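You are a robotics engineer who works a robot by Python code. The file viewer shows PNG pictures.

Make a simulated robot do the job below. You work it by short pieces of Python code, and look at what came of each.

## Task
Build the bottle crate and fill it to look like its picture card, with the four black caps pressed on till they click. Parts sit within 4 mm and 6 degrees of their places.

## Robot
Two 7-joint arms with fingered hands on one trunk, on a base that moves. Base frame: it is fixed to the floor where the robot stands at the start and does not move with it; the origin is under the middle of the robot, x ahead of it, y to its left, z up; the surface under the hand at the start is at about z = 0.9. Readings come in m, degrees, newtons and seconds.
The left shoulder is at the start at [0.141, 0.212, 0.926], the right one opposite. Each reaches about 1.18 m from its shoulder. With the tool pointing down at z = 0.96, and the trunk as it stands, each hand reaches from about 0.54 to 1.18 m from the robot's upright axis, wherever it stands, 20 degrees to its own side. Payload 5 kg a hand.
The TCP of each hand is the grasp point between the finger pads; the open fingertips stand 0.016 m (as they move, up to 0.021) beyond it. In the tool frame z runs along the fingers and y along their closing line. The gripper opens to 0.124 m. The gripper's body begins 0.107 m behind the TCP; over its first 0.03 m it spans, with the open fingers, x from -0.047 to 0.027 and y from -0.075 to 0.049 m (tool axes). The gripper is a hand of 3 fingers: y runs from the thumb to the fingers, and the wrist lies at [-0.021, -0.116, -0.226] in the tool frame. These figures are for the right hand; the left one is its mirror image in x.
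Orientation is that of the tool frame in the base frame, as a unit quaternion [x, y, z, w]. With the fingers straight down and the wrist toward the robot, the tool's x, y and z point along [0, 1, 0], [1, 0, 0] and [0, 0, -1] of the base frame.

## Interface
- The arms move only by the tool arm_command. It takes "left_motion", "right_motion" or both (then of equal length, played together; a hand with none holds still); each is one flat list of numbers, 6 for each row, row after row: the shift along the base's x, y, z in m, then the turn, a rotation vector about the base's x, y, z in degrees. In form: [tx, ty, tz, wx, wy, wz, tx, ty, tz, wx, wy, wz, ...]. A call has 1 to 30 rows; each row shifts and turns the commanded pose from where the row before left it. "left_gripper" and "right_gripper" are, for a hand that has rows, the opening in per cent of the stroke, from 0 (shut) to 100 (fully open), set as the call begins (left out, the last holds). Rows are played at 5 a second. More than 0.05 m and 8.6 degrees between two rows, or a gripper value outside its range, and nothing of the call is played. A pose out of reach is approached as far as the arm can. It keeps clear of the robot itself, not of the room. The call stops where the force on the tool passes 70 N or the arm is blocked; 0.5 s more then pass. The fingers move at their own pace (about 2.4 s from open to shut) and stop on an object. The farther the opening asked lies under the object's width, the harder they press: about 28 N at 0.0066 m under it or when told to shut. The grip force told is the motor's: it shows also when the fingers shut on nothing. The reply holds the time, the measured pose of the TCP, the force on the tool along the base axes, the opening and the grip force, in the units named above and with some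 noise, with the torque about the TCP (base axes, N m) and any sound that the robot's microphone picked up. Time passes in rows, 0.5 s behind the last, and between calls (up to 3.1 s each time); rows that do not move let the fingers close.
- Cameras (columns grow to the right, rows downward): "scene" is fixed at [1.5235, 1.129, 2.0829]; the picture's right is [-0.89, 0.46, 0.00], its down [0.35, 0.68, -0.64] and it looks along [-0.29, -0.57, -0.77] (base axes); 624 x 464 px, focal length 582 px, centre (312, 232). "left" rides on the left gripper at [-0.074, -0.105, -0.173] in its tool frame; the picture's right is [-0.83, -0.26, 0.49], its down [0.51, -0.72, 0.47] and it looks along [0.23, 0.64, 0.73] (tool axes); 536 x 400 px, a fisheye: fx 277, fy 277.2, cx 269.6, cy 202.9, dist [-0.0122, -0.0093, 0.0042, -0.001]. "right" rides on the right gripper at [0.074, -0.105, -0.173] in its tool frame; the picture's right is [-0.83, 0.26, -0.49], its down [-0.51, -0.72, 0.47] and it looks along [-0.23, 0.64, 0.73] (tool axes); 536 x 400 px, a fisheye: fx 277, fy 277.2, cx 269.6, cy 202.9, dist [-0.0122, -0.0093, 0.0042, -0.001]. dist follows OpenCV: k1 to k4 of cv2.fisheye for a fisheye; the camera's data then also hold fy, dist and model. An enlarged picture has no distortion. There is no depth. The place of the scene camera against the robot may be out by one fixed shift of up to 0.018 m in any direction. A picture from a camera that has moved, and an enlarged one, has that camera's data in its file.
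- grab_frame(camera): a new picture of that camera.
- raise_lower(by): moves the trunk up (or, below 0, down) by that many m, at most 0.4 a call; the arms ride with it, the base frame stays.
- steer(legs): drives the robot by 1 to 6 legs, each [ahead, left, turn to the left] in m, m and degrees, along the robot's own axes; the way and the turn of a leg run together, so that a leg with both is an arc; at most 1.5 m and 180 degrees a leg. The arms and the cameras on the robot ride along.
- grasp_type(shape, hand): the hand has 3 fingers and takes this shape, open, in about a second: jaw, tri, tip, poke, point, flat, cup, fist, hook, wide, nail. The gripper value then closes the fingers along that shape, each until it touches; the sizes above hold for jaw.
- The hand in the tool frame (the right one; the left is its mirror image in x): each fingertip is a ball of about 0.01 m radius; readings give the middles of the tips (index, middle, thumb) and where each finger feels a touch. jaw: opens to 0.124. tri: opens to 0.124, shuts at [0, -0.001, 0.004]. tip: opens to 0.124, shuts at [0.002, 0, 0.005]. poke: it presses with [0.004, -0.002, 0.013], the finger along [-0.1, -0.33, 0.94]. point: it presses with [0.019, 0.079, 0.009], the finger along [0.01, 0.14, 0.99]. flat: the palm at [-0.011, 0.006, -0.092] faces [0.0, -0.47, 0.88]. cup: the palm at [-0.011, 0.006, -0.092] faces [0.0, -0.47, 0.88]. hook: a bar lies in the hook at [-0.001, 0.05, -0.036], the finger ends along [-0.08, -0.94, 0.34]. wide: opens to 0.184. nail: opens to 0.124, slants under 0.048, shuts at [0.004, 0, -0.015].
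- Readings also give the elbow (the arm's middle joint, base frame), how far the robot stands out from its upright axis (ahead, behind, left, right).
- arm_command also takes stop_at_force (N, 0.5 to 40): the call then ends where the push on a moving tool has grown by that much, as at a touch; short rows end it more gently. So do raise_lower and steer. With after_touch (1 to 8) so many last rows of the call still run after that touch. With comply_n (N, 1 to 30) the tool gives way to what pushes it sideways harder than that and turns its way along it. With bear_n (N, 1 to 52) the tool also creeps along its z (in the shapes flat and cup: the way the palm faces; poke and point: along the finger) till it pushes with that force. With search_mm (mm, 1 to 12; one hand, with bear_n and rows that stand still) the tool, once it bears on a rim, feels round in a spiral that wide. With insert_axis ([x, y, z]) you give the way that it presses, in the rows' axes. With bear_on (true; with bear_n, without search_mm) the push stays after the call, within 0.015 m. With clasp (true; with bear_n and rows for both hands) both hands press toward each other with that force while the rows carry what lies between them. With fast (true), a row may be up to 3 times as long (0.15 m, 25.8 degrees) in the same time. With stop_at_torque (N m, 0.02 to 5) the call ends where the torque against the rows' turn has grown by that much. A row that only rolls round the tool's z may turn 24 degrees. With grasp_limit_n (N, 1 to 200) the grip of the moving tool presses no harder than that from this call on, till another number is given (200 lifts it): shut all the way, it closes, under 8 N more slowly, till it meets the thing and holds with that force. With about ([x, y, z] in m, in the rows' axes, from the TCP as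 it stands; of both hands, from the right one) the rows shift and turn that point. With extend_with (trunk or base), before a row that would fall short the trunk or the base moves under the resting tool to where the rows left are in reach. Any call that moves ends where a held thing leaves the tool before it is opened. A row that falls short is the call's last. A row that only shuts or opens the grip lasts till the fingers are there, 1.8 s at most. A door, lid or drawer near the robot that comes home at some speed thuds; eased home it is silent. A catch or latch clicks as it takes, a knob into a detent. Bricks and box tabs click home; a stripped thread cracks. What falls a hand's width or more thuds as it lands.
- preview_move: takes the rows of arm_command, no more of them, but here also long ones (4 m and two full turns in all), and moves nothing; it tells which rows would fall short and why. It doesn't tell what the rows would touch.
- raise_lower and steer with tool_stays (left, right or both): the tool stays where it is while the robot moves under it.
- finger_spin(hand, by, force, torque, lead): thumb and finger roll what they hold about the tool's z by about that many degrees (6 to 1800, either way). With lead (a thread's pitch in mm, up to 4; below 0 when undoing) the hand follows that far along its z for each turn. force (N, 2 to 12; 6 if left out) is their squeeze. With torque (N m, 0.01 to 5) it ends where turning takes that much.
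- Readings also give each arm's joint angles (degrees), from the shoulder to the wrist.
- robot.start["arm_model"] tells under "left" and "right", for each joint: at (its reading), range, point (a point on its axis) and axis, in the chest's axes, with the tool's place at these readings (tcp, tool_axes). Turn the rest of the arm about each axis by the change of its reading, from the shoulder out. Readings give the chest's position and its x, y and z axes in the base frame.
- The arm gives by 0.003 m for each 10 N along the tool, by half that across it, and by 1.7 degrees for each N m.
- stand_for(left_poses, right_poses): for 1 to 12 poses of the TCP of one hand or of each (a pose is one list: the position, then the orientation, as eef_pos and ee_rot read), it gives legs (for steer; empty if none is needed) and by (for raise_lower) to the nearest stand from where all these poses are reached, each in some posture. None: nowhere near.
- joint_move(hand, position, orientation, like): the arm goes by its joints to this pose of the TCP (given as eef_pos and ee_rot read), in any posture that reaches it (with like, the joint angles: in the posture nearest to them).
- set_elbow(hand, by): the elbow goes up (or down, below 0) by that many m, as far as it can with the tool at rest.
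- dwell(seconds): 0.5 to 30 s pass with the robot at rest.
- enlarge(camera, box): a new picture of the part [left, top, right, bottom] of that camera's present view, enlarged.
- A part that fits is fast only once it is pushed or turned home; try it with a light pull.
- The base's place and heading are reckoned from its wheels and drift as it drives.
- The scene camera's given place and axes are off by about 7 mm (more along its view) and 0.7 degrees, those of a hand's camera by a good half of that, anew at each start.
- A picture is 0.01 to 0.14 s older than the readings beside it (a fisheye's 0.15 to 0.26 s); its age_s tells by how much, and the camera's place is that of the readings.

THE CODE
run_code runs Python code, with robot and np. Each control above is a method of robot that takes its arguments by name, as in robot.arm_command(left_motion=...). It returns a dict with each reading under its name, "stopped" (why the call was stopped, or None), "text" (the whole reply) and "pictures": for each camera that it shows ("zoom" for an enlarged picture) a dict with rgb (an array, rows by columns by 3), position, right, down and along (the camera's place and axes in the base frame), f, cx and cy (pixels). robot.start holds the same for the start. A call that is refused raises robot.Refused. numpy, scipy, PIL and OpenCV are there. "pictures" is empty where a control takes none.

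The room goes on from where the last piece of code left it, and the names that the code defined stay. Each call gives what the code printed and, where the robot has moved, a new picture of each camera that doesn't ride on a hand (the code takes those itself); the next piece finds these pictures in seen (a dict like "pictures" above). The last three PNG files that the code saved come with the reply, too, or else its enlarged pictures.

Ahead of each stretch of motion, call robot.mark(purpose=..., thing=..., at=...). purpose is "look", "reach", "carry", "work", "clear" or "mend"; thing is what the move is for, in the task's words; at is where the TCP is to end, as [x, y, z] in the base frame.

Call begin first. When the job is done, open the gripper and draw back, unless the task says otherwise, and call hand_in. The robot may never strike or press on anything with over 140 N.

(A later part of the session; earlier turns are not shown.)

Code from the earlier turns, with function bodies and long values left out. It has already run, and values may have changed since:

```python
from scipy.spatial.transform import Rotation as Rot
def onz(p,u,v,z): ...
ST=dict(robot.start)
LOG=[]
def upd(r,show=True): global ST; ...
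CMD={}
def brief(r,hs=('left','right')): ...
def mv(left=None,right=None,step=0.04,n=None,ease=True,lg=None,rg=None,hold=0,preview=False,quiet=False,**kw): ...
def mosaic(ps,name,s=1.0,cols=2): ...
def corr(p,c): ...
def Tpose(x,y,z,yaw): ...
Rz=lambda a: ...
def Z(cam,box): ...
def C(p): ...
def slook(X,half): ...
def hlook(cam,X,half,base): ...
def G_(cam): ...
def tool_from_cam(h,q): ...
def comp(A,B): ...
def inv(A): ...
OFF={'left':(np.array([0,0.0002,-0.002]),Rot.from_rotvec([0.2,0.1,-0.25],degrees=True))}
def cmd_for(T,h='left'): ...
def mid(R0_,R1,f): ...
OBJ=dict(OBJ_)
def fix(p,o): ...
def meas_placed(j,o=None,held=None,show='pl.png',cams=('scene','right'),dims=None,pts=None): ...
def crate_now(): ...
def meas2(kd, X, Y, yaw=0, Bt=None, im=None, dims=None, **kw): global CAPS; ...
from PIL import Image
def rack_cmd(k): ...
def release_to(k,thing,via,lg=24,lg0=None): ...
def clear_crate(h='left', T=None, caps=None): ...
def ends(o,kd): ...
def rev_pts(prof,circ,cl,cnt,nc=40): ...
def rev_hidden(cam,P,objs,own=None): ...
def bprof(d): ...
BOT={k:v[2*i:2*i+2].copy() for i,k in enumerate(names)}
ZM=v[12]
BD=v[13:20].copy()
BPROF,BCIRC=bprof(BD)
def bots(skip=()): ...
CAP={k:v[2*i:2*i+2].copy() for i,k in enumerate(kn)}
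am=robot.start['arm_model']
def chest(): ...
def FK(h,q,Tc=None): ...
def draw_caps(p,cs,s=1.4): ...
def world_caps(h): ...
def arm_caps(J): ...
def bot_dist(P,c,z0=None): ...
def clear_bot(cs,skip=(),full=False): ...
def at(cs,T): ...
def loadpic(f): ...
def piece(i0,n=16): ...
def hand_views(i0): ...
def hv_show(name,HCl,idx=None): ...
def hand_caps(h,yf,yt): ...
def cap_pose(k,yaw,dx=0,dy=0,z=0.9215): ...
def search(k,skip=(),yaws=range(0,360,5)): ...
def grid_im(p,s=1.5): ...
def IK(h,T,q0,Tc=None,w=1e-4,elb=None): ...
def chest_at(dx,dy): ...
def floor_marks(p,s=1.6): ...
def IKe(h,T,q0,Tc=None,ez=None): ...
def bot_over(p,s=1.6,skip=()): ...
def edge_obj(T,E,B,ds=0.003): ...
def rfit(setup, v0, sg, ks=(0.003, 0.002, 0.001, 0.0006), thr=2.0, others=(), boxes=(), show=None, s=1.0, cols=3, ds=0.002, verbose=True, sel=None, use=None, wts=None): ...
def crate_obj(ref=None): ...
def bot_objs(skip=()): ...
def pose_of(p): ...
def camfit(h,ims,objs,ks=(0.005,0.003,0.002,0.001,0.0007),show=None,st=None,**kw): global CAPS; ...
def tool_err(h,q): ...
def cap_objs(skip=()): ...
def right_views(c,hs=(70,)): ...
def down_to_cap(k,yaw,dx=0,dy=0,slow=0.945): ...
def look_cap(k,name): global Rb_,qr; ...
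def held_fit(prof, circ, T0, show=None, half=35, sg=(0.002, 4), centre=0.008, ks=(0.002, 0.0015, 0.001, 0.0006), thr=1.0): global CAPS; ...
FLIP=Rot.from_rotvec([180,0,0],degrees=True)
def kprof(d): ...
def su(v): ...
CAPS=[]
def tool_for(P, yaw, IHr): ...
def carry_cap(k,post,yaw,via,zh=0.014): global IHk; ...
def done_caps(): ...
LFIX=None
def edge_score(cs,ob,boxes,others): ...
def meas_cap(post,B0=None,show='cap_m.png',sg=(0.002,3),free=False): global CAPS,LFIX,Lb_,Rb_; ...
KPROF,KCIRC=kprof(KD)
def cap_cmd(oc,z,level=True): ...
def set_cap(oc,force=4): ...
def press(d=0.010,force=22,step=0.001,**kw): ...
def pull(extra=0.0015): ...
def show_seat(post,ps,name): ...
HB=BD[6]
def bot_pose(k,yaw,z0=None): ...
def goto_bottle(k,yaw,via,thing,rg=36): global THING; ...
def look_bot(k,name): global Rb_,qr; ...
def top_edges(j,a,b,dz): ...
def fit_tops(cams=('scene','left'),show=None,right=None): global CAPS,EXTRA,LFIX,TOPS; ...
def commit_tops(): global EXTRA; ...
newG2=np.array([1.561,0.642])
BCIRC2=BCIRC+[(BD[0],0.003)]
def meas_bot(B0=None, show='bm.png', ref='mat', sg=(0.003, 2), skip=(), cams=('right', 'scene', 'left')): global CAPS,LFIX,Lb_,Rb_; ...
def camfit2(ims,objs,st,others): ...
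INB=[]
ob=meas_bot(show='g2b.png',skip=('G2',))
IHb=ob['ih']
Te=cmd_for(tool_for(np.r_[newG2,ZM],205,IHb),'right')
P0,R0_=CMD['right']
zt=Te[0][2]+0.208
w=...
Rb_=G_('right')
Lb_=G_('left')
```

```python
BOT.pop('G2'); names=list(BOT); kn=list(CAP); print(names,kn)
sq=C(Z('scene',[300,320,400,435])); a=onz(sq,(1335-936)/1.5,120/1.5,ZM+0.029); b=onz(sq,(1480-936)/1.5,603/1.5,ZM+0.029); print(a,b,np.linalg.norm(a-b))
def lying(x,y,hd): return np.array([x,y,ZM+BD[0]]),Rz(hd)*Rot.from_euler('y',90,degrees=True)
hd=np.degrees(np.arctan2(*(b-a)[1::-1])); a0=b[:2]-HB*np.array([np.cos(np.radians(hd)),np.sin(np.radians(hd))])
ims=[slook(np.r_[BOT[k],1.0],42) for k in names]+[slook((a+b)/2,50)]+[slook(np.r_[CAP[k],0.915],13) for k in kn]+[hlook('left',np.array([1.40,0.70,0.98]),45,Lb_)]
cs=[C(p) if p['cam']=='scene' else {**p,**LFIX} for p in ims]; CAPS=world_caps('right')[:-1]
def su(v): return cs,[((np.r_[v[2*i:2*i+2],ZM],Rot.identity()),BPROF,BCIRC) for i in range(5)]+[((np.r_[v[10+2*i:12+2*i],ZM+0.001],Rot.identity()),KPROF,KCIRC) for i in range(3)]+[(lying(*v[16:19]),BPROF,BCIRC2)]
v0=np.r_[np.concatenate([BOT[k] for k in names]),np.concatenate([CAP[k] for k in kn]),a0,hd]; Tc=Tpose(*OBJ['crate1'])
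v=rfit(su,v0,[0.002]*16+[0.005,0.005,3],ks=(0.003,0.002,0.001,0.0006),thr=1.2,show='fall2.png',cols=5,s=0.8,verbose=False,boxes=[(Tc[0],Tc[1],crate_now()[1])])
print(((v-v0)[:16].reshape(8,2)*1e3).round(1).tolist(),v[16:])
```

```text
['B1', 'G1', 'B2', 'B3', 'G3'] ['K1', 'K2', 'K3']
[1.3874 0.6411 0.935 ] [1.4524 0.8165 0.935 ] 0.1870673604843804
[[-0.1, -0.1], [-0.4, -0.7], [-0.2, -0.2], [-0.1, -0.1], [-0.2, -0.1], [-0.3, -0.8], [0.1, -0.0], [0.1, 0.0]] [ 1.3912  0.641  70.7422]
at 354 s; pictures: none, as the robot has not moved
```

View /workdir/runs/start0/fall2.png

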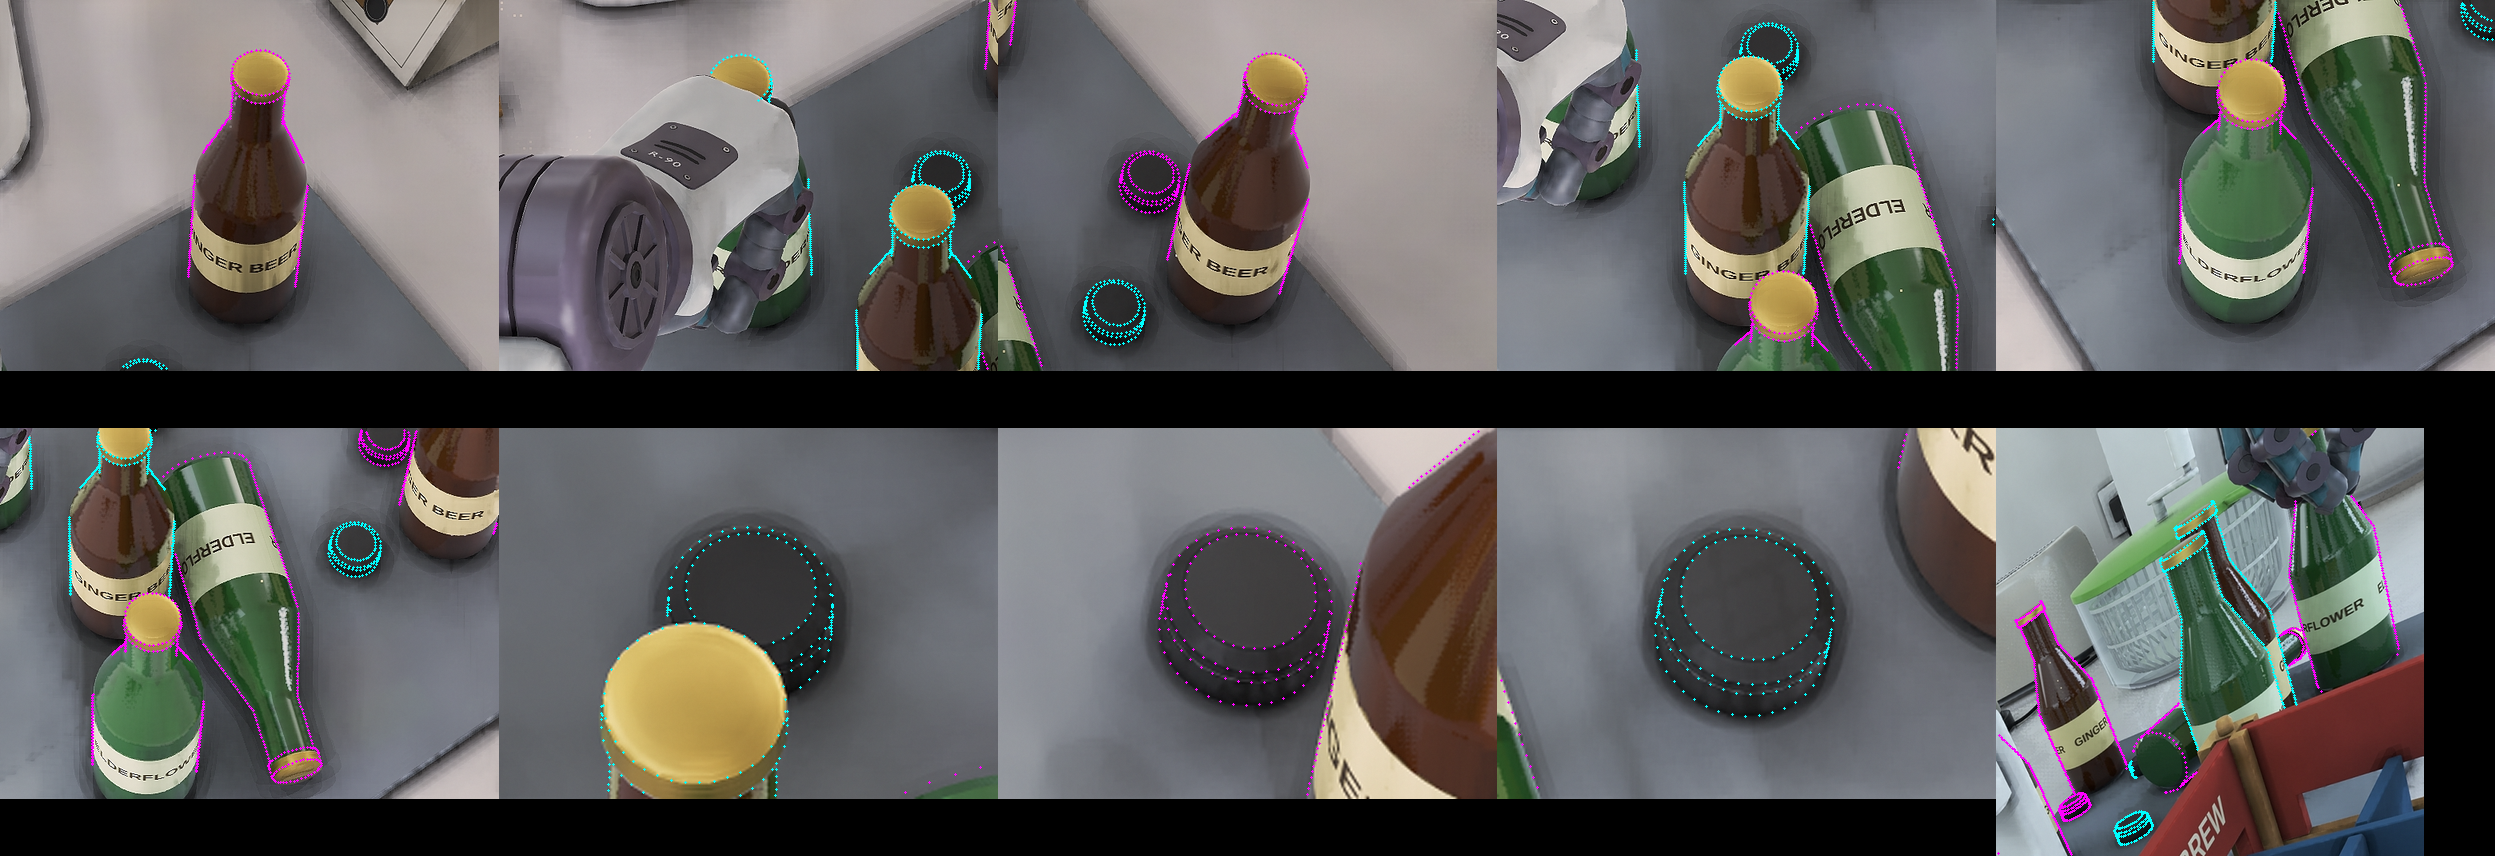

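```python
import inspect
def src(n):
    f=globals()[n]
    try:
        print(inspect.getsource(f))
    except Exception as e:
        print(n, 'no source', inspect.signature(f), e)
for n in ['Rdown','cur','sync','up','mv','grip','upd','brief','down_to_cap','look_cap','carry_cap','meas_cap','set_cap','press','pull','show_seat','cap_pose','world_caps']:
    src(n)
```

```text
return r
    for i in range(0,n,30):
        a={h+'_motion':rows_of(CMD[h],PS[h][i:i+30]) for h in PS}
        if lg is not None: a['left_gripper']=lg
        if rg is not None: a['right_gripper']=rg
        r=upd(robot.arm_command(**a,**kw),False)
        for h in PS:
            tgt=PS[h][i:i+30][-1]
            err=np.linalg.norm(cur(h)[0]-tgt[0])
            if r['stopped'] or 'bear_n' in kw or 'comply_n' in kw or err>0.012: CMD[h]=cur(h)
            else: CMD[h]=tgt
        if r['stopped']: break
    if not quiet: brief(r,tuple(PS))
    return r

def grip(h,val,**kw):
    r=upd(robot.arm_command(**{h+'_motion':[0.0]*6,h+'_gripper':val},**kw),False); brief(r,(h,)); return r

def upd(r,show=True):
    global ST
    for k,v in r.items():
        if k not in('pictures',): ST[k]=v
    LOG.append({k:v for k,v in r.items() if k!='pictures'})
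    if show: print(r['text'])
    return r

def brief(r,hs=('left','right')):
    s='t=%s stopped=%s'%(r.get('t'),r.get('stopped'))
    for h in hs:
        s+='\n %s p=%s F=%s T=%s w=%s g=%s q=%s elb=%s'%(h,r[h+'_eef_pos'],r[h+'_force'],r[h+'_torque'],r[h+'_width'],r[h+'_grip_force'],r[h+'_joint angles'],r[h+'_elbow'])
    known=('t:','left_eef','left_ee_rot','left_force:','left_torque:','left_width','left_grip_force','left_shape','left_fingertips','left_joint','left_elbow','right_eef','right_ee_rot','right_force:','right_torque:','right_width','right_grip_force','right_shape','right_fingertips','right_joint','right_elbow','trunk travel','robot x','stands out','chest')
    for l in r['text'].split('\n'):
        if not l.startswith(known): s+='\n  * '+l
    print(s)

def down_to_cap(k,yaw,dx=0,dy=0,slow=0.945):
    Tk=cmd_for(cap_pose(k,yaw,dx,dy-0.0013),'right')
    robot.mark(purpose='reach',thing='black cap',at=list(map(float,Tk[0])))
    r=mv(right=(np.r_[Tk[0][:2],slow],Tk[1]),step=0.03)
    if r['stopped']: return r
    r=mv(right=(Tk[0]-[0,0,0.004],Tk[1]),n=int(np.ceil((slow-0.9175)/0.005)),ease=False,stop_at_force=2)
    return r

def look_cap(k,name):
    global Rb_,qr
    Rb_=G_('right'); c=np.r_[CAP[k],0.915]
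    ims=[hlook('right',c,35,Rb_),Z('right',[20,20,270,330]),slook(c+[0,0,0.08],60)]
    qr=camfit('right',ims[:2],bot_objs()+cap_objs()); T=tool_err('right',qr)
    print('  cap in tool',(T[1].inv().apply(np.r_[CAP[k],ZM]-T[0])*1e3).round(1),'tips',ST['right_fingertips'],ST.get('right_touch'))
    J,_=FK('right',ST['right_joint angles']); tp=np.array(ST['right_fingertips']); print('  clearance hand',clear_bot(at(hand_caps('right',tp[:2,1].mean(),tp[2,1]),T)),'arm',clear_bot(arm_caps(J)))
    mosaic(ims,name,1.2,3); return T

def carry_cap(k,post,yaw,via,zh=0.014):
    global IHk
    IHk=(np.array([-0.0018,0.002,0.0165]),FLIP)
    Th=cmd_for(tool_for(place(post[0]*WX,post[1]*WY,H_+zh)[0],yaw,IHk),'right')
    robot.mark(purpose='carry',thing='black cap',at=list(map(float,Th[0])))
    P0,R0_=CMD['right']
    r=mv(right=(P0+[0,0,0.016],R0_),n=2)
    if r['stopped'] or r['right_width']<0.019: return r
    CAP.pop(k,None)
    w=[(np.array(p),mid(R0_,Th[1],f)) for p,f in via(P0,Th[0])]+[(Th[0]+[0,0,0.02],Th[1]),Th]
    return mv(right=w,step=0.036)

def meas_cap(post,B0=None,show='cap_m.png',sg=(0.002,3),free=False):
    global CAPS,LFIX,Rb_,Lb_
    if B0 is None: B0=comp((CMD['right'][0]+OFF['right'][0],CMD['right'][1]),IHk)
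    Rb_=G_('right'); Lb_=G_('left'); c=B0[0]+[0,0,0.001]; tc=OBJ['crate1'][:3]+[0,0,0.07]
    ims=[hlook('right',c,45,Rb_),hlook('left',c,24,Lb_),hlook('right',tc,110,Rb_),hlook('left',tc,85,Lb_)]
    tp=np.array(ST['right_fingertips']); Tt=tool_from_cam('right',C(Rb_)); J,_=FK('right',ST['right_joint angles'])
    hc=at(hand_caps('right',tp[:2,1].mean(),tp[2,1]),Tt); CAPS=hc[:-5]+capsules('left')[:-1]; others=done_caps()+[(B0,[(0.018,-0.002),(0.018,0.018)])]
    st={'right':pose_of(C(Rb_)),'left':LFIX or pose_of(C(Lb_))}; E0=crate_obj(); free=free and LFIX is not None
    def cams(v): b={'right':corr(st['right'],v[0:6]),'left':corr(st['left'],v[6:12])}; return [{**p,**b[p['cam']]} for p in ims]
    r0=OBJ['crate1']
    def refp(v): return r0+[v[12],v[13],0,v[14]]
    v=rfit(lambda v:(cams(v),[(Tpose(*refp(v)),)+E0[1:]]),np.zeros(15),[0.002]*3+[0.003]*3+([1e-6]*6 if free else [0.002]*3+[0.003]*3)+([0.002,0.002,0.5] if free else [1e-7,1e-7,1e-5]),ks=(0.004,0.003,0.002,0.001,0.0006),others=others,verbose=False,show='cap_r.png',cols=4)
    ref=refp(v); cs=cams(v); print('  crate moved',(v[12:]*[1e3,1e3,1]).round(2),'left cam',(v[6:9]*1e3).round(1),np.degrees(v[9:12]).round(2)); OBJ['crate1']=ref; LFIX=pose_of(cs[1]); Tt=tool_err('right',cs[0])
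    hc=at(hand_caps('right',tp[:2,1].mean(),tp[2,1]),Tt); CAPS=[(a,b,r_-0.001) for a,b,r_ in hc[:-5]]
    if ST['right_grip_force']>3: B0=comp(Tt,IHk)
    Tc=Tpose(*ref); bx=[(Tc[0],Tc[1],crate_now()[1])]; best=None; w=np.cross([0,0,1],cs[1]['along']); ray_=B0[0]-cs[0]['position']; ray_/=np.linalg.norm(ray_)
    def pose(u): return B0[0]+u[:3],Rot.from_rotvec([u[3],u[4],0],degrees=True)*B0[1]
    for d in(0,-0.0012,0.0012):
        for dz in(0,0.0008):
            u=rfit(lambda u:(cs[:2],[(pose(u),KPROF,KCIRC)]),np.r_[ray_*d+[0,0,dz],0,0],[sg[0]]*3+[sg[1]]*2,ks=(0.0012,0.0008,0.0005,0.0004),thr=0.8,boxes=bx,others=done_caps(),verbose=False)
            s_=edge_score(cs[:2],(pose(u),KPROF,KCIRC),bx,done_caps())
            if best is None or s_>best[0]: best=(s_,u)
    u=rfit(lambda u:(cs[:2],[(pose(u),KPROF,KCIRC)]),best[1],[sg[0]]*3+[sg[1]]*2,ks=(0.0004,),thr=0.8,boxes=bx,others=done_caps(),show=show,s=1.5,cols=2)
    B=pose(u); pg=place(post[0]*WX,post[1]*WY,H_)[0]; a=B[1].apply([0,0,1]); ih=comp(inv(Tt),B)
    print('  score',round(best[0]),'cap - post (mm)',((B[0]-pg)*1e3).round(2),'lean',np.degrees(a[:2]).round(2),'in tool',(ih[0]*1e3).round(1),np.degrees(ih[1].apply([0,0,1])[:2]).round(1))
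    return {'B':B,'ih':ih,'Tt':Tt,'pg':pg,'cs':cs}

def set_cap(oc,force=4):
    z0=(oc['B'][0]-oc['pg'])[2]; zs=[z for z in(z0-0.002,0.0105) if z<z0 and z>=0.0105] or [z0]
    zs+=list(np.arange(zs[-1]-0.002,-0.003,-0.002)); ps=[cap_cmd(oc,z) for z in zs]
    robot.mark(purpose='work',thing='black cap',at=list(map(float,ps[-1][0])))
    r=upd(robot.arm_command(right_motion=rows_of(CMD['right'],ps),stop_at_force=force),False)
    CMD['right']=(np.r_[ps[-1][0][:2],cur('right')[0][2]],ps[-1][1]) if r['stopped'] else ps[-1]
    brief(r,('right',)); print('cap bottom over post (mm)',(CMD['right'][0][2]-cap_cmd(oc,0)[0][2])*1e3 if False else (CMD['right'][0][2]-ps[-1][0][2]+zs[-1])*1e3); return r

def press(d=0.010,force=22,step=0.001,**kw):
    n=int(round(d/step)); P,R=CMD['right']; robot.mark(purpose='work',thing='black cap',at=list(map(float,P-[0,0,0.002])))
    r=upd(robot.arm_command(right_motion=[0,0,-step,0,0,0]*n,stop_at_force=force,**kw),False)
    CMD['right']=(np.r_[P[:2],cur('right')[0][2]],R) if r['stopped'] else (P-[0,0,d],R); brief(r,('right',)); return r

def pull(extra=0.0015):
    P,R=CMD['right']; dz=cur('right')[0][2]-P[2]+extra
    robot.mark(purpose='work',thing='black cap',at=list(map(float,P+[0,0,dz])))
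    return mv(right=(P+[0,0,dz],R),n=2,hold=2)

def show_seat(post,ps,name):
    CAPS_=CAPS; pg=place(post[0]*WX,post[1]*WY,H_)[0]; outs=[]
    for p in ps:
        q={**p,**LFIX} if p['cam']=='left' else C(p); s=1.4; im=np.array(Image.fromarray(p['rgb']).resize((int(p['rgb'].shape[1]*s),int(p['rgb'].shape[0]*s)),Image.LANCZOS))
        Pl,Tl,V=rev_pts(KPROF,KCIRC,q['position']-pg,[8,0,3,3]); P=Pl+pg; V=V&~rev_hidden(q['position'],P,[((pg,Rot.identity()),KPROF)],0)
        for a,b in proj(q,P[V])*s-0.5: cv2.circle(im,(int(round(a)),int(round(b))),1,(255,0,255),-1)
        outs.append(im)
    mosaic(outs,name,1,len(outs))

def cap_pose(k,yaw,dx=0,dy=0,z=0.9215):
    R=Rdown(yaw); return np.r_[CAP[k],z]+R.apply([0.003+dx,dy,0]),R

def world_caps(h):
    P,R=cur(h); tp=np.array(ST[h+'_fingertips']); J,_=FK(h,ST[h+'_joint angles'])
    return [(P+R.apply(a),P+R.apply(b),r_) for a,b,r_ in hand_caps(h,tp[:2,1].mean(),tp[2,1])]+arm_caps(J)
at 354 s; pictures: none, as the robot has not moved
```

```python
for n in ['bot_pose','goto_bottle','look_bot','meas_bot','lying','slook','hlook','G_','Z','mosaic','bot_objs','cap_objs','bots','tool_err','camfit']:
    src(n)
print(BOT,CAP,BPROF)
p=G_('scene'); Image.fromarray(p['rgb']).resize((1248,928),Image.LANCZOS).save('now.png')
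```

```text
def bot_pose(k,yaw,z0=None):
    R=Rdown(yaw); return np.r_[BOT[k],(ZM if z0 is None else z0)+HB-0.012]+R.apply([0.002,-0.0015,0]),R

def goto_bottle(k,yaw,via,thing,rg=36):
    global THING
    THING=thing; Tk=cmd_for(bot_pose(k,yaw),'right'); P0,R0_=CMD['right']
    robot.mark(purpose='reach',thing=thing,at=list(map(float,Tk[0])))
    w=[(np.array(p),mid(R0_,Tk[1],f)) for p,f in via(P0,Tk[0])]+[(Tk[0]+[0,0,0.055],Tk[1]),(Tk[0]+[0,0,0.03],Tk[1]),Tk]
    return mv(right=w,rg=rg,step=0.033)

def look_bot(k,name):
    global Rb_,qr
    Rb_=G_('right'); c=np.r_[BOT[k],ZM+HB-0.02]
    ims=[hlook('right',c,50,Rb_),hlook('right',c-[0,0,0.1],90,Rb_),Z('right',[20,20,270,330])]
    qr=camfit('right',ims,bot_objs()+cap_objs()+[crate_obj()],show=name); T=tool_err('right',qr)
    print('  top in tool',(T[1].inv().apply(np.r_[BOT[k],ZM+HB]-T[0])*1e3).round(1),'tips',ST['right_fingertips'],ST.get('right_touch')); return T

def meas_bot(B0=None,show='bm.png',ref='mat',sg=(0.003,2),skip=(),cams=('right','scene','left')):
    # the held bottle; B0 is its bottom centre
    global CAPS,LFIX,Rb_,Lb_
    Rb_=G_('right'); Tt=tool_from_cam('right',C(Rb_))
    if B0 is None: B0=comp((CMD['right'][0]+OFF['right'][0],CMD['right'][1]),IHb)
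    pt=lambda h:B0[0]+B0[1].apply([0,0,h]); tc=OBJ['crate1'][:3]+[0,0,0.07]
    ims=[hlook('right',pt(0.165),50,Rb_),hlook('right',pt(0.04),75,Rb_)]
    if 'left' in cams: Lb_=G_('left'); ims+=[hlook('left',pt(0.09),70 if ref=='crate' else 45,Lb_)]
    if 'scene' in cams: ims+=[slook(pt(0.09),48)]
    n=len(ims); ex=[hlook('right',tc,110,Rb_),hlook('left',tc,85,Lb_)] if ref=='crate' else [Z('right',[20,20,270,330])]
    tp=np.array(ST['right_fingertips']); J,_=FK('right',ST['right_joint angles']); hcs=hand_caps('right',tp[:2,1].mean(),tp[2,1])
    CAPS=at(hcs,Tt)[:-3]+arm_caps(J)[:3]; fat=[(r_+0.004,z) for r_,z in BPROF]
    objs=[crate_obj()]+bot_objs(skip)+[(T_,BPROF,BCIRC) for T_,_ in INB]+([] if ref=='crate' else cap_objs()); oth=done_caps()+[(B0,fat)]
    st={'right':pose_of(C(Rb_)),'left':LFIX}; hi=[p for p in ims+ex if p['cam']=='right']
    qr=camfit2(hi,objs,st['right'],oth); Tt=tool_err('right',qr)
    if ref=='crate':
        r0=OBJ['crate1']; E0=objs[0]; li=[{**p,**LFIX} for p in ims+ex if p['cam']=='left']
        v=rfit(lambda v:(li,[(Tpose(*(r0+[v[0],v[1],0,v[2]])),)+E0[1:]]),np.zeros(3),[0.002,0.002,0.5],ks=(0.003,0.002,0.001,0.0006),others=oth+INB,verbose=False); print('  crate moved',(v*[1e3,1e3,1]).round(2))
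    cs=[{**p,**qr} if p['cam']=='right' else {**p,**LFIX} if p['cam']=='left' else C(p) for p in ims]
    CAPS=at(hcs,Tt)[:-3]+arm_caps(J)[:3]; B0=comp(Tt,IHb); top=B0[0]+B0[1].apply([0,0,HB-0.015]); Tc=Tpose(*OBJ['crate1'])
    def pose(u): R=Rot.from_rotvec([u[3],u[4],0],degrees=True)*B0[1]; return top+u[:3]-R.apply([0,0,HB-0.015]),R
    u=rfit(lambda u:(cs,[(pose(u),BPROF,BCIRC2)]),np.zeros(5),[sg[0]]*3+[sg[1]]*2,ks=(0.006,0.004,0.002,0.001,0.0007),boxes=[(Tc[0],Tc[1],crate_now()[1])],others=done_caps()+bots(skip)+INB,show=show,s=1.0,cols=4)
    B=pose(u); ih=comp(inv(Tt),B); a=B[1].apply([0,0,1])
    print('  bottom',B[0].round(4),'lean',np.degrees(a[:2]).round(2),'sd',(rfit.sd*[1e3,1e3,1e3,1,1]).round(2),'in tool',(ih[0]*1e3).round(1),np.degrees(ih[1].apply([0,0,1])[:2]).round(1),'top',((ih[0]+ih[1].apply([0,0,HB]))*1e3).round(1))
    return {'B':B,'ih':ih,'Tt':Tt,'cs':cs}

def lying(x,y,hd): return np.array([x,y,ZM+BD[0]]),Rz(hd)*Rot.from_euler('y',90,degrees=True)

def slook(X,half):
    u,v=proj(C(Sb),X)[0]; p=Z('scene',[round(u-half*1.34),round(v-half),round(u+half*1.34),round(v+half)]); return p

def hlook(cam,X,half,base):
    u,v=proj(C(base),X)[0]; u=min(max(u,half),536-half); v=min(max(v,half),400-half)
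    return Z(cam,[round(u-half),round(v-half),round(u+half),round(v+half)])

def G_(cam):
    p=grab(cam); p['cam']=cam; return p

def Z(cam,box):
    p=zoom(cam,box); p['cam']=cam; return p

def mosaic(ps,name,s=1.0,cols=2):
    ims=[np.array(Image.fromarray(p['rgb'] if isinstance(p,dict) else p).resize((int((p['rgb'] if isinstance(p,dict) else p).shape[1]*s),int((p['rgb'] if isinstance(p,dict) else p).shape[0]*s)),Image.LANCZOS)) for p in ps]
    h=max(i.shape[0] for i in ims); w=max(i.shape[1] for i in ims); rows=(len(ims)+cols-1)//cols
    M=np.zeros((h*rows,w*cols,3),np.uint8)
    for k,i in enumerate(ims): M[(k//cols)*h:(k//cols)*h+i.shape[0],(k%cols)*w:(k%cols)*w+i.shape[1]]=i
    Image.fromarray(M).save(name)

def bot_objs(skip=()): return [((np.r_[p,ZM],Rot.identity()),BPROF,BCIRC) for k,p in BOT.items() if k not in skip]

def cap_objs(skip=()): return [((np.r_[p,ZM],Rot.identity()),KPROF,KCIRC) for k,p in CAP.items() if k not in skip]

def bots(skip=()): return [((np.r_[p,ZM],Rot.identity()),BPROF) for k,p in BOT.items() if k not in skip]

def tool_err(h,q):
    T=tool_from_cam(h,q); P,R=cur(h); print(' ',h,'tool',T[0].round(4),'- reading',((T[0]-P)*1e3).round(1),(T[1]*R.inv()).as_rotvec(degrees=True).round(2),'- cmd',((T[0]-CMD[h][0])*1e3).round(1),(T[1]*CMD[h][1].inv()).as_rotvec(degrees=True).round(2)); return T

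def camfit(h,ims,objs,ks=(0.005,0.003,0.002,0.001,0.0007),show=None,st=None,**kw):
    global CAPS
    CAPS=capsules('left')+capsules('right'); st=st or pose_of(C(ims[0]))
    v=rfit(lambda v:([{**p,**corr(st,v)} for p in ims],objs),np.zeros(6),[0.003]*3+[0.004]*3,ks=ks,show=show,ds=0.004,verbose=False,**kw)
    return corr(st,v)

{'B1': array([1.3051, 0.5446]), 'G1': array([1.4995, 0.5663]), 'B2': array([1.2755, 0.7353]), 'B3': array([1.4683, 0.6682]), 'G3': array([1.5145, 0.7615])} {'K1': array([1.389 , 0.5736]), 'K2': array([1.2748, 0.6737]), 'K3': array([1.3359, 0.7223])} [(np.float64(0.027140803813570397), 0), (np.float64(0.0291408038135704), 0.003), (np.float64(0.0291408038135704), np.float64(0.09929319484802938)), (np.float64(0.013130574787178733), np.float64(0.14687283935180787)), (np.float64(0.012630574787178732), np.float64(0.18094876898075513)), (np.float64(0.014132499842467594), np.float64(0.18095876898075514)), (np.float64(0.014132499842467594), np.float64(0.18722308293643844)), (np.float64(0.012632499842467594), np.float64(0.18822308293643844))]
at 354 s; pictures: now.png
```

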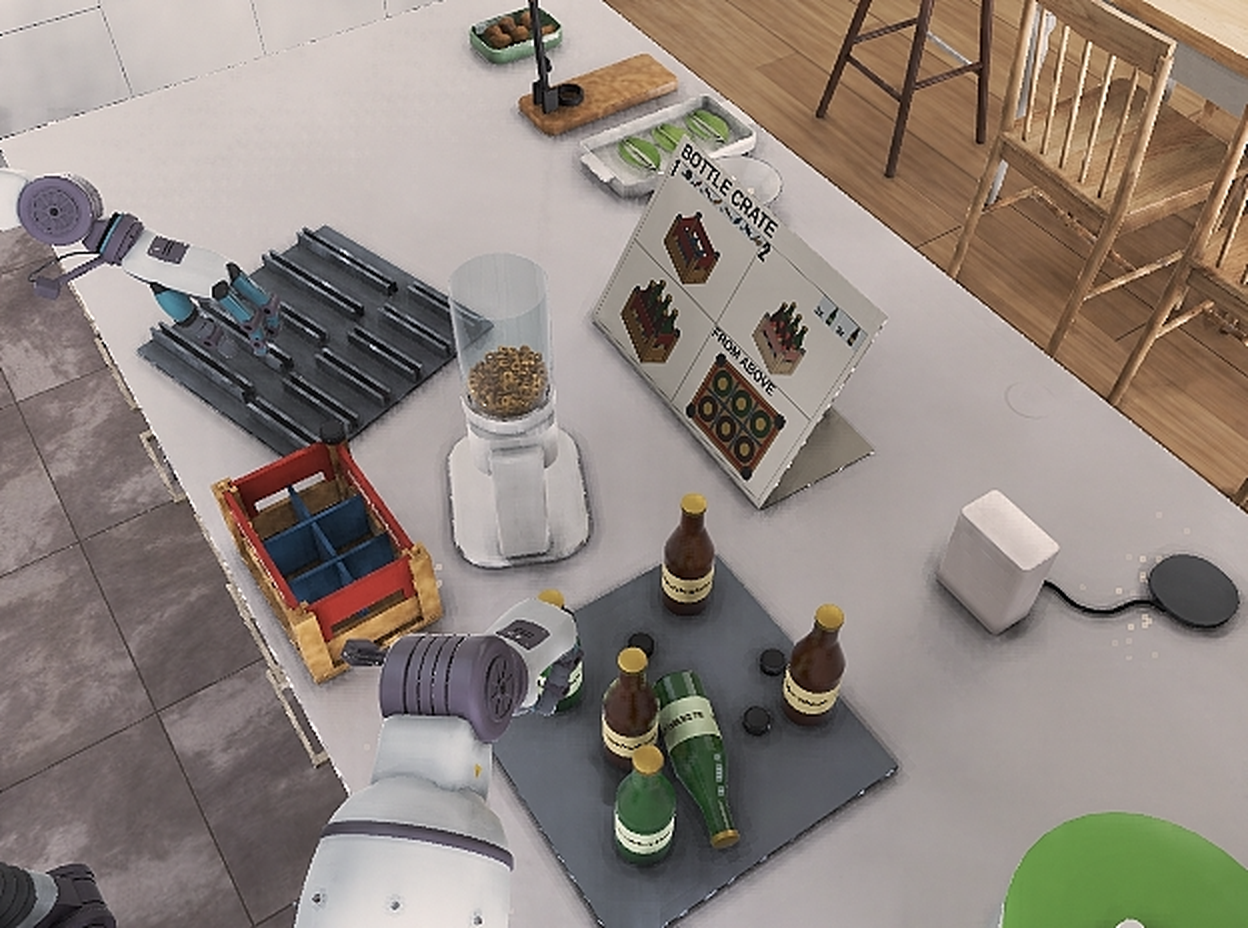

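```python
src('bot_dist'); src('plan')
LY=lying(1.3912,0.641,70.7)
def rev_dist(P,T,prof=BPROF):
    L=T[1].inv().apply(P-T[0]); r=np.hypot(L[:,0],L[:,1]); z=L[:,2]
    pr=np.array([(0,0)]+[(float(a),float(b)) for a,b in prof]+[(0,float(prof[-1][1]))]); best=np.full(len(P),9.0)
    for a,b in zip(pr[:-1],pr[1:]):
        d=b-a; t=np.clip(((r-a[0])*d[0]+(z-a[1])*d[1])/max(d@d,1e-12),0,1); best=np.minimum(best,np.hypot(r-a[0]-t*d[0],z-a[1]-t*d[1]))
    ins=(z>0)&(z<pr[-1,1])&(r<np.interp(z,pr[1:-1,1],pr[1:-1,0]))
    return np.where(ins,-best,best)
def box_dist(P,lo,hi): return np.linalg.norm(np.maximum(np.maximum(np.array(lo)-P,P-np.array(hi)),0),axis=1)
def obstacles(skip=()):
    o={k:(lambda P,c=c:rev_dist(P,(np.r_[c,ZM],Rot.identity()))) for k,c in BOT.items() if k not in skip}
    if LY is not None and 'LY' not in skip: o['LY']=lambda P:rev_dist(P,LY)
    o['hopper']=lambda P:rev_dist(P,(np.array([1.411,0.337,0.9]),Rot.identity()),[(0.052,0),(0.052,0.40)])
    o['column']=lambda P:box_dist(P,[1.40,0.33,0.9],[1.47,0.41,1.10])
    for i,(T_,_) in enumerate(INB):
        if 'in%d'%i not in skip: o['in%d'%i]=lambda P,T_=T_:rev_dist(P,T_)
    return o
def clear_all(cs,skip=()):
    P=np.concatenate([a+(b-a)*np.linspace(0,1,12)[:,None] for a,b,_ in cs]); R_=np.repeat([c[2] for c in cs],12); out=[]
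    for k,f in obstacles(skip).items():
        d=f(P)-R_; j=np.argmin(d); out.append((round(d[j]*1e3,1),k,int(j//12)))
    return sorted(out)[:2]
q0=np.array(ST['right_joint angles']); print(q0, am['right']['range'])
for k,yaws in (('K3',(240,250,259,270,280)),('K2',(170,181,190)),('K1',(133,200,220,240,260,287,300))):
    for yaw in yaws:
        T=cap_pose(k,yaw,0.004 if k!='K1' else 0,0.008 if k!='K1' else 0)
        hc=at(hand_caps('right',0.030,-0.030),T)
        s='%s %d hand %s'%(k,yaw,clear_all(hc))
        for ez in(1.2,1.28):
            q,e=IKe('right',T,q0,ez=ez); J,_=FK('right',q); s+='\n     e=%.4f elb %s q %s arm %s'%(e,J[3].round(2),q.round(0),clear_all(arm_caps(J))[0])
        print(s)
```

```text
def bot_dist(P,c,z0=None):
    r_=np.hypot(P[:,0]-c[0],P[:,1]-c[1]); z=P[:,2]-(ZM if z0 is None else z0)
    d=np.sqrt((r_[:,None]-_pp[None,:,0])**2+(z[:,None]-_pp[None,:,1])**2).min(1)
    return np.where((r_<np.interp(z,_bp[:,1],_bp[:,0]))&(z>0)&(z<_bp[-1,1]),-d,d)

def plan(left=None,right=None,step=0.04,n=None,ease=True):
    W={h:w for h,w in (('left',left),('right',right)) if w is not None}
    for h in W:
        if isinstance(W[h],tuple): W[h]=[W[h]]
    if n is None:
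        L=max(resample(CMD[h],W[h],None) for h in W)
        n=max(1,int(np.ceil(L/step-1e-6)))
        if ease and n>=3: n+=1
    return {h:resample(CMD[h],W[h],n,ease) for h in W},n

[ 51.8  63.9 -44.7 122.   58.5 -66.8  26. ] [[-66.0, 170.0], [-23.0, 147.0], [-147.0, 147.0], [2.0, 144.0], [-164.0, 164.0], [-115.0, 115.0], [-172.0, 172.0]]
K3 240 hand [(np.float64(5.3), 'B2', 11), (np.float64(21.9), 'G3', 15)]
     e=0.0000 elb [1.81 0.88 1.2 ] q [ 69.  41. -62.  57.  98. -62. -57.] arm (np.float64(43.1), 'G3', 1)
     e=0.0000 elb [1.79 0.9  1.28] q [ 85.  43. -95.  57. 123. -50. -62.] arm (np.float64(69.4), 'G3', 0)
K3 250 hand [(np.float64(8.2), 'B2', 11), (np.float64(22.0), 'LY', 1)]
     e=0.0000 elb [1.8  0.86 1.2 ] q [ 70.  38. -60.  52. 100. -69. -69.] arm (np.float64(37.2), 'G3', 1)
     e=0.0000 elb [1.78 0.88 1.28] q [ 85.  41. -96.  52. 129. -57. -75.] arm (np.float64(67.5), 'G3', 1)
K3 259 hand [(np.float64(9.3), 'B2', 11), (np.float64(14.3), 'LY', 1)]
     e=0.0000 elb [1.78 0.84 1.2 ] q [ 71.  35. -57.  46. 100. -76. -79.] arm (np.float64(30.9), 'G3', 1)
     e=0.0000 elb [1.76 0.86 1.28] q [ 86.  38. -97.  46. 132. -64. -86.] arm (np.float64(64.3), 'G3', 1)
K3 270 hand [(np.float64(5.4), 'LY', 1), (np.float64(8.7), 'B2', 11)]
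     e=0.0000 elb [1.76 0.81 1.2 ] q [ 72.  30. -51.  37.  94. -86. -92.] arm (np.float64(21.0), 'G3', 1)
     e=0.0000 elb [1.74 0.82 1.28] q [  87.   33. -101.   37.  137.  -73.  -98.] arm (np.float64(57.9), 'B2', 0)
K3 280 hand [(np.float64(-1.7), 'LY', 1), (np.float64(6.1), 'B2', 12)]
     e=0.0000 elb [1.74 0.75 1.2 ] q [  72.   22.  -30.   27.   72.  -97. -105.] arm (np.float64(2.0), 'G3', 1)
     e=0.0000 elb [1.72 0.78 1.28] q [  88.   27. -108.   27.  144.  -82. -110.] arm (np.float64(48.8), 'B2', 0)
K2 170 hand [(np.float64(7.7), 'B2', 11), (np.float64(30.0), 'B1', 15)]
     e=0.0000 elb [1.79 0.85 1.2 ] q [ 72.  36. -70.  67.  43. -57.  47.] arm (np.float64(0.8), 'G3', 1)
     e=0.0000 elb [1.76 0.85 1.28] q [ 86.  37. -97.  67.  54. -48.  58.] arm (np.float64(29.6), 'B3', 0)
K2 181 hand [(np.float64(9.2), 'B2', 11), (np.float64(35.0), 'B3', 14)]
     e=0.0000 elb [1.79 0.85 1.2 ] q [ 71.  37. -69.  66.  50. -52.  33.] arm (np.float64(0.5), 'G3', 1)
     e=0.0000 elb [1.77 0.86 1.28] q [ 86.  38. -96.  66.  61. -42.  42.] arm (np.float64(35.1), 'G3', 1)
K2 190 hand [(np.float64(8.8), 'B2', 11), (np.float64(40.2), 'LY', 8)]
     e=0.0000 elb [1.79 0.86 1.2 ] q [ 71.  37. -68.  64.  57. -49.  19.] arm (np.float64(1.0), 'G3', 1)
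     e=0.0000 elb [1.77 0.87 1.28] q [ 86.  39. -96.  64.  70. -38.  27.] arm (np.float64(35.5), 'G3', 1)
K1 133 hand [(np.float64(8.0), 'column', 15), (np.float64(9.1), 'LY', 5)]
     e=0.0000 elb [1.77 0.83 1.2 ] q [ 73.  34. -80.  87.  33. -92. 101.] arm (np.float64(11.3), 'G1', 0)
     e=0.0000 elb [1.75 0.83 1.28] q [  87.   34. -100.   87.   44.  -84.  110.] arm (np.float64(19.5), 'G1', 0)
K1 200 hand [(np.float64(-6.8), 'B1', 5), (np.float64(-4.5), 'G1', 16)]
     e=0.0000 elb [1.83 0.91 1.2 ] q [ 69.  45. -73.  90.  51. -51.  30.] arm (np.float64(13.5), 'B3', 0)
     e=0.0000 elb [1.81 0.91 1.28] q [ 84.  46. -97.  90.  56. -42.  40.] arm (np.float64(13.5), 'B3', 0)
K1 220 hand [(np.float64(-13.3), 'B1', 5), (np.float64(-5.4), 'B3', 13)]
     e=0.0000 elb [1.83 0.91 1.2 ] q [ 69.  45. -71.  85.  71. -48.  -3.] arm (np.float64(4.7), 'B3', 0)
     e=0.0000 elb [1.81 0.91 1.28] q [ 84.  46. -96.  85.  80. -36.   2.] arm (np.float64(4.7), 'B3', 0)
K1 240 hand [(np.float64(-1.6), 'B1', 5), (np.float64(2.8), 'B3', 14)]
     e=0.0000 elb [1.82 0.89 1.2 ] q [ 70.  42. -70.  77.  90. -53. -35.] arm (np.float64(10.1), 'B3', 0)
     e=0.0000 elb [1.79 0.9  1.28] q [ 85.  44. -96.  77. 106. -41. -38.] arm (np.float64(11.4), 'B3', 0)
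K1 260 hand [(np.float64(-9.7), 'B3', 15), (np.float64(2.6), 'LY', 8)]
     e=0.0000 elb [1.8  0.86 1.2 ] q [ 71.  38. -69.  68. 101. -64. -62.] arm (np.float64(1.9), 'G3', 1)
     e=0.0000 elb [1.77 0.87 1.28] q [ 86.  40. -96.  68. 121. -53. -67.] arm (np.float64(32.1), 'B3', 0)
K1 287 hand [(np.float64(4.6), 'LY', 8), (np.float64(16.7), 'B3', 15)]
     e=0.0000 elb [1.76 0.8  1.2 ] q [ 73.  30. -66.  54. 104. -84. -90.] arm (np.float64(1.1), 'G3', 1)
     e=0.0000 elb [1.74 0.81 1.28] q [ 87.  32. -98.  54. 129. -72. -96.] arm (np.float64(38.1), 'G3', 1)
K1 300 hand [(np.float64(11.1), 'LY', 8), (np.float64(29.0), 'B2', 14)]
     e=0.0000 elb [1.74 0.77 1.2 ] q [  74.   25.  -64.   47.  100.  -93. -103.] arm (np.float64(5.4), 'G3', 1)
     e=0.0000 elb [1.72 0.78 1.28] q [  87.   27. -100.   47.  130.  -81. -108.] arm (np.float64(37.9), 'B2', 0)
at 354 s; pictures: none, as the robot has not moved
```

```python
def sweep(T,yf,yt,h=0.2,skip=()):
    hc=hand_caps('right',yf,yt); cs=[]
    out={}
    for dz in np.arange(0,h,0.006):
        for d,k,j in clear_all(at(hc,(T[0]+[0,0,dz],T[1])),skip):
            if k not in out or d<out[k][0]: out[k]=(float(d),j,round(float(dz),3))
    return sorted([(v,k) for k,v in out.items()])[:3]
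print([ (L['right_width'],L['right_fingertips']) for L in LOG if 'right_width' in L and 0.038<L['right_width']<0.043][-1])
for k,yaws,dx,dy in (('K3',(250,255,259,263),0.004,0.008),('K3',(255,259),0.002,0.004),('K2',(175,181,186),0.004,0.008),('K1',(290,300,310,320),0,0),('K1',(290,300,310),0,0.004),('K1',(120,133,140),0,0)):
    for yaw in yaws:
        T=cap_pose(k,yaw,dx,dy); print(k,yaw,dx,dy,sweep(T,0.030,-0.031))
```

```text
(0.0397, [[0.0092, 0.03, 0.0052], [-0.0155, 0.0298, 0.0054], [-0.0001, -0.031, 0.0044]])
K3 250 0.004 0.008 [((8.2, 11, 0.0), 'B2'), ((22.0, 1, 0.0), 'LY'), ((91.2, 2, 0.138), 'B1')]
K3 255 0.004 0.008 [((9.0, 11, 0.0), 'B2'), ((17.7, 1, 0.0), 'LY'), ((91.0, 5, 0.138), 'B1')]
K3 259 0.004 0.008 [((9.3, 11, 0.0), 'B2'), ((14.3, 1, 0.0), 'LY'), ((89.2, 5, 0.138), 'B1')]
K3 263 0.004 0.008 [((9.3, 11, 0.0), 'B2'), ((11.0, 1, 0.0), 'LY'), ((87.8, 5, 0.138), 'B1')]
K3 255 0.002 0.004 [((6.8, 11, 0.0), 'B2'), ((20.0, 1, 0.0), 'LY'), ((95.4, 5, 0.138), 'B1')]
K3 259 0.002 0.004 [((7.2, 11, 0.0), 'B2'), ((16.9, 1, 0.0), 'LY'), ((93.4, 5, 0.138), 'B1')]
K2 175 0.004 0.008 [((8.7, 11, 0.0), 'B2'), ((32.5, 14, 0.0), 'B3'), ((51.7, 7, 0.03), 'LY')]
K2 181 0.004 0.008 [((9.2, 11, 0.0), 'B2'), ((35.0, 14, 0.0), 'B3'), ((49.5, 7, 0.024), 'LY')]
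K2 186 0.004 0.008 [((9.1, 11, 0.0), 'B2'), ((38.6, 14, 0.0), 'B3'), ((42.0, 8, 0.006), 'LY')]
K1 290 0 0 [((5.5, 8, 0.0), 'LY'), ((23.0, 15, 0.0), 'B3'), ((36.9, 12, 0.042), 'B1')]
K1 300 0 0 [((10.8, 8, 0.0), 'LY'), ((29.0, 14, 0.0), 'B2'), ((31.9, 11, 0.006), 'B1')]
K1 310 0 0 [((17.5, 8, 0.0), 'LY'), ((26.4, 12, 0.018), 'B1'), ((30.2, 2, 0.042), 'G1')]
K1 320 0 0 [((17.5, 12, 0.018), 'B1'), ((23.1, 2, 0.0), 'G1')]
K1 290 0 0.004 [((8.1, 8, 0.0), 'LY'), ((19.6, 15, 0.0), 'B3'), ((36.3, 12, 0.036), 'B1')]
K1 300 0 0.004 [((12.8, 8, 0.0), 'LY'), ((30.3, 11, 0.0), 'B1'), ((39.9, 1, 0.072), 'G1')]
K1 310 0 0.004 [((18.8, 8, 0.0), 'LY'), ((25.7, 12, 0.018), 'B1'), ((28.9, 2, 0.03), 'G1')]
K1 120 0 0 [((-0.1, 5, 0.0), 'LY'), ((17.1, 15, 0.0), 'column'), ((34.7, 15, 0.042), 'hopper')]
K1 133 0 0 [((8.0, 15, 0.0), 'column'), ((9.1, 5, 0.0), 'LY'), ((17.1, 13, 0.024), 'G1')]
K1 140 0 0 [((3.0, 13, 0.0), 'G1'), ((11.1, 15, 0.0), 'column'), ((16.9, 4, 0.018), 'LY')]
at 354 s; pictures: none, as the robot has not moved
```

```python
Tk=cmd_for(cap_pose('K3',257,0.003,0.004-0.0013),'right'); P0,R0_=CMD['right']
robot.mark(purpose='reach',thing='black cap',at=list(map(float,Tk[0])))
w=[(P0+[0,0,0.04],R0_),(np.array([1.54,0.645,1.14]),mid(R0_,Tk[1],0.15)),(np.array([1.40,0.70,1.145]),mid(R0_,Tk[1],0.85)),(np.r_[Tk[0][:2],1.125],Tk[1])]
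r=mv(right=w,rg=38,step=0.036)
def arm_check(T,label=''):
    q=np.array(ST['right_joint angles']); qq,e=IK('right',T,q); J,_=FK('right',qq); print(label,'pred elbow',J[3].round(3),'q',qq.round(0),'e %.4f'%e,clear_all(arm_caps(J)))
arm_check(cap_pose('K3',257,0.003,0.004))
Rb_=G_('right'); c=np.r_[CAP['K3'],0.915]
ims=[hlook('right',c,70,Rb_),Z('right',[20,20,270,330]),hlook('right',np.r_[BOT['B2'],1.0],90,Rb_)]
qr=camfit('right',ims,bot_objs()+cap_objs()+[(LY,BPROF,BCIRC)],show='h.png'); T=tool_err('right',qr)
```

```text
t=356.8 stopped=None
 right p=[1.3409, 0.7165, 1.123] F=[-1.2, 0.8, 0.3] T=[-0.02, 0.0, -0.01] w=0.0458 g=0.0 q=[77.8, 37.8, -45.9, 56.2, 92.3, -89.8, -64.3] elb=[1.7782, 0.8673, 1.2546]
  * right joints allow a turn about the tool's z of: [230.0, -40.0]
 pred elbow [1.788 0.835 1.179] q [ 67.  33. -47.  46.  91. -79. -77.] e 0.0000 [(np.float64(23.4), 'G3', 1), (np.float64(72.4), 'B2', 0)]
  right tool [1.3425 0.7187 1.1236] - reading [1.6 2.2 0.6] [0.05 0.11 0.01] - cmd [ 3.4  2.  -1.4] [ 0.25 -0.14  0.15]
at 357 s; pictures: scene, h.png
```

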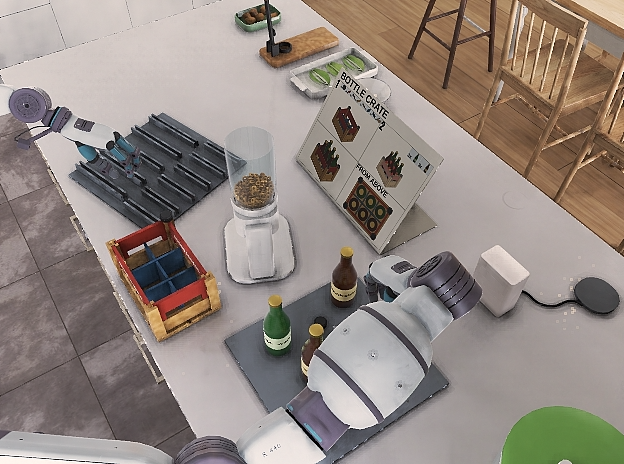

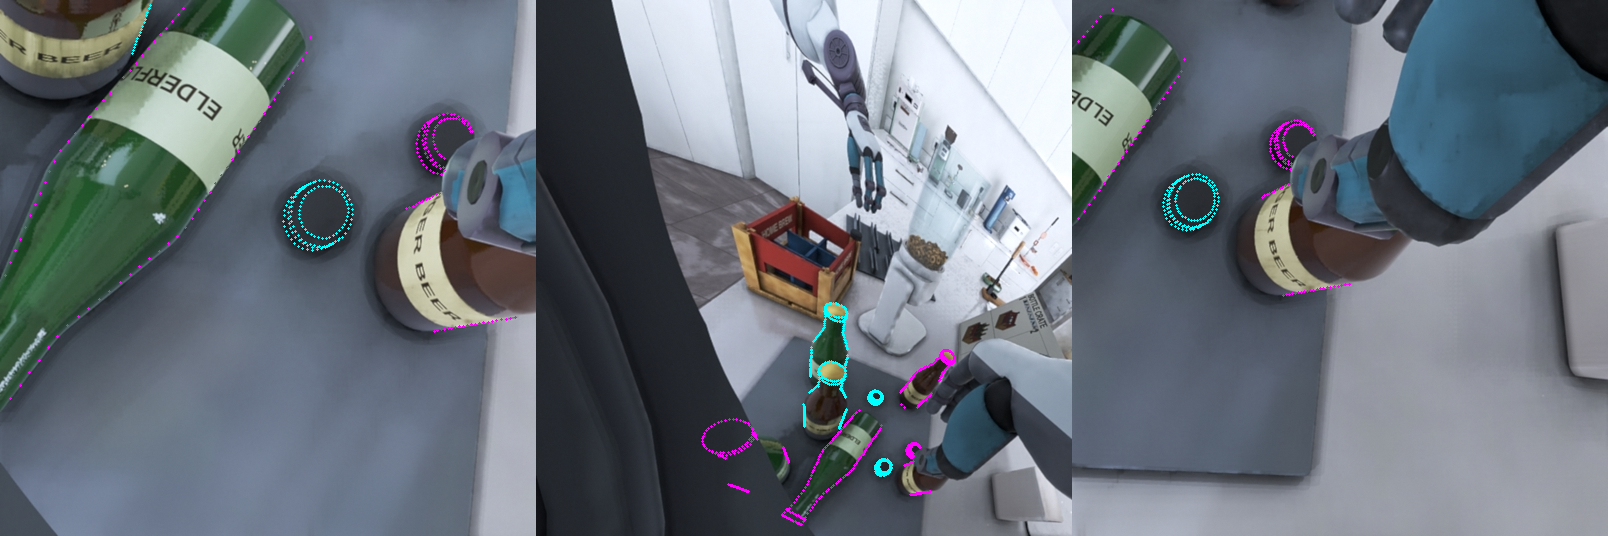

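```python
robot.mark(purpose='reach',thing='black cap',at=list(map(float,Tk[0])))
r=upd(robot.set_elbow(hand='right',by=0.08),False); brief(r,('right',))
arm_check(cap_pose('K3',257,0.003,0.004))
if not r['stopped']:
    r=mv(right=(np.r_[Tk[0][:2],0.96],Tk[1]),step=0.03)
    arm_check(cap_pose('K3',257,0.003,0.004))
    Rb_=G_('right'); c=np.r_[CAP['K3'],0.915]
    ims=[hlook('right',c,60,Rb_),Z('right',[120,20,370,330]),slook(np.r_[BOT['B2'],1.03],50)]
    qr=camfit('right',ims[:2],bot_objs()+cap_objs()+[(LY,BPROF,BCIRC)],show='h.png'); T=tool_err('right',qr); mosaic(ims,'h2.png',1,3)
    print(sweep((np.r_[T[0][:2],0.9215],T[1]),0.033,-0.034,h=0.04))
```

```text
t=358.4 stopped=None
 right p=[1.3413, 0.7164, 1.123] F=[-0.4, -0.3, -0.9] T=[0.02, 0.01, 0.01] w=0.0458 g=0.0 q=[92.3, 43.4, -80.3, 56.1, 117.0, -76.7, -67.7] elb=[1.7831, 0.8933, 1.3379]
 pred elbow [1.777 0.862 1.246] q [ 79.  38. -80.  46. 118. -68. -80.] e 0.0000 [(np.float64(54.1), 'G3', 1), (np.float64(72.4), 'B2', 0)]
t=360.3 stopped=None
 right p=[1.3401, 0.7198, 0.9573] F=[0.3, -0.6, -0.4] T=[-0.01, -0.01, 0.01] w=0.0458 g=0.1 q=[81.9, 39.8, -81.2, 49.0, 118.2, -68.9, -77.8] elb=[1.7777, 0.8709, 1.2678]
  * right joints allow a turn about the tool's z of: [220.0, -30.0]
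 pred elbow [1.776 0.862 1.249] q [ 80.  38. -82.  46. 119. -67. -80.] e 0.0000 [(np.float64(55.4), 'G3', 1), (np.float64(72.4), 'B2', 0)]
  right tool [1.3407 0.7198 0.958 ] - reading [0.6 0.  0.7] [ 0.27 -0.13  0.12] - cmd [ 1.5  3.  -2. ] [ 0.47 -0.38  0.14]
[((6.6, 11, 0.0), 'B2'), ((18.1, 1, 0.0), 'LY')]
at 360 s; pictures: scene, h.png, h2.png
```

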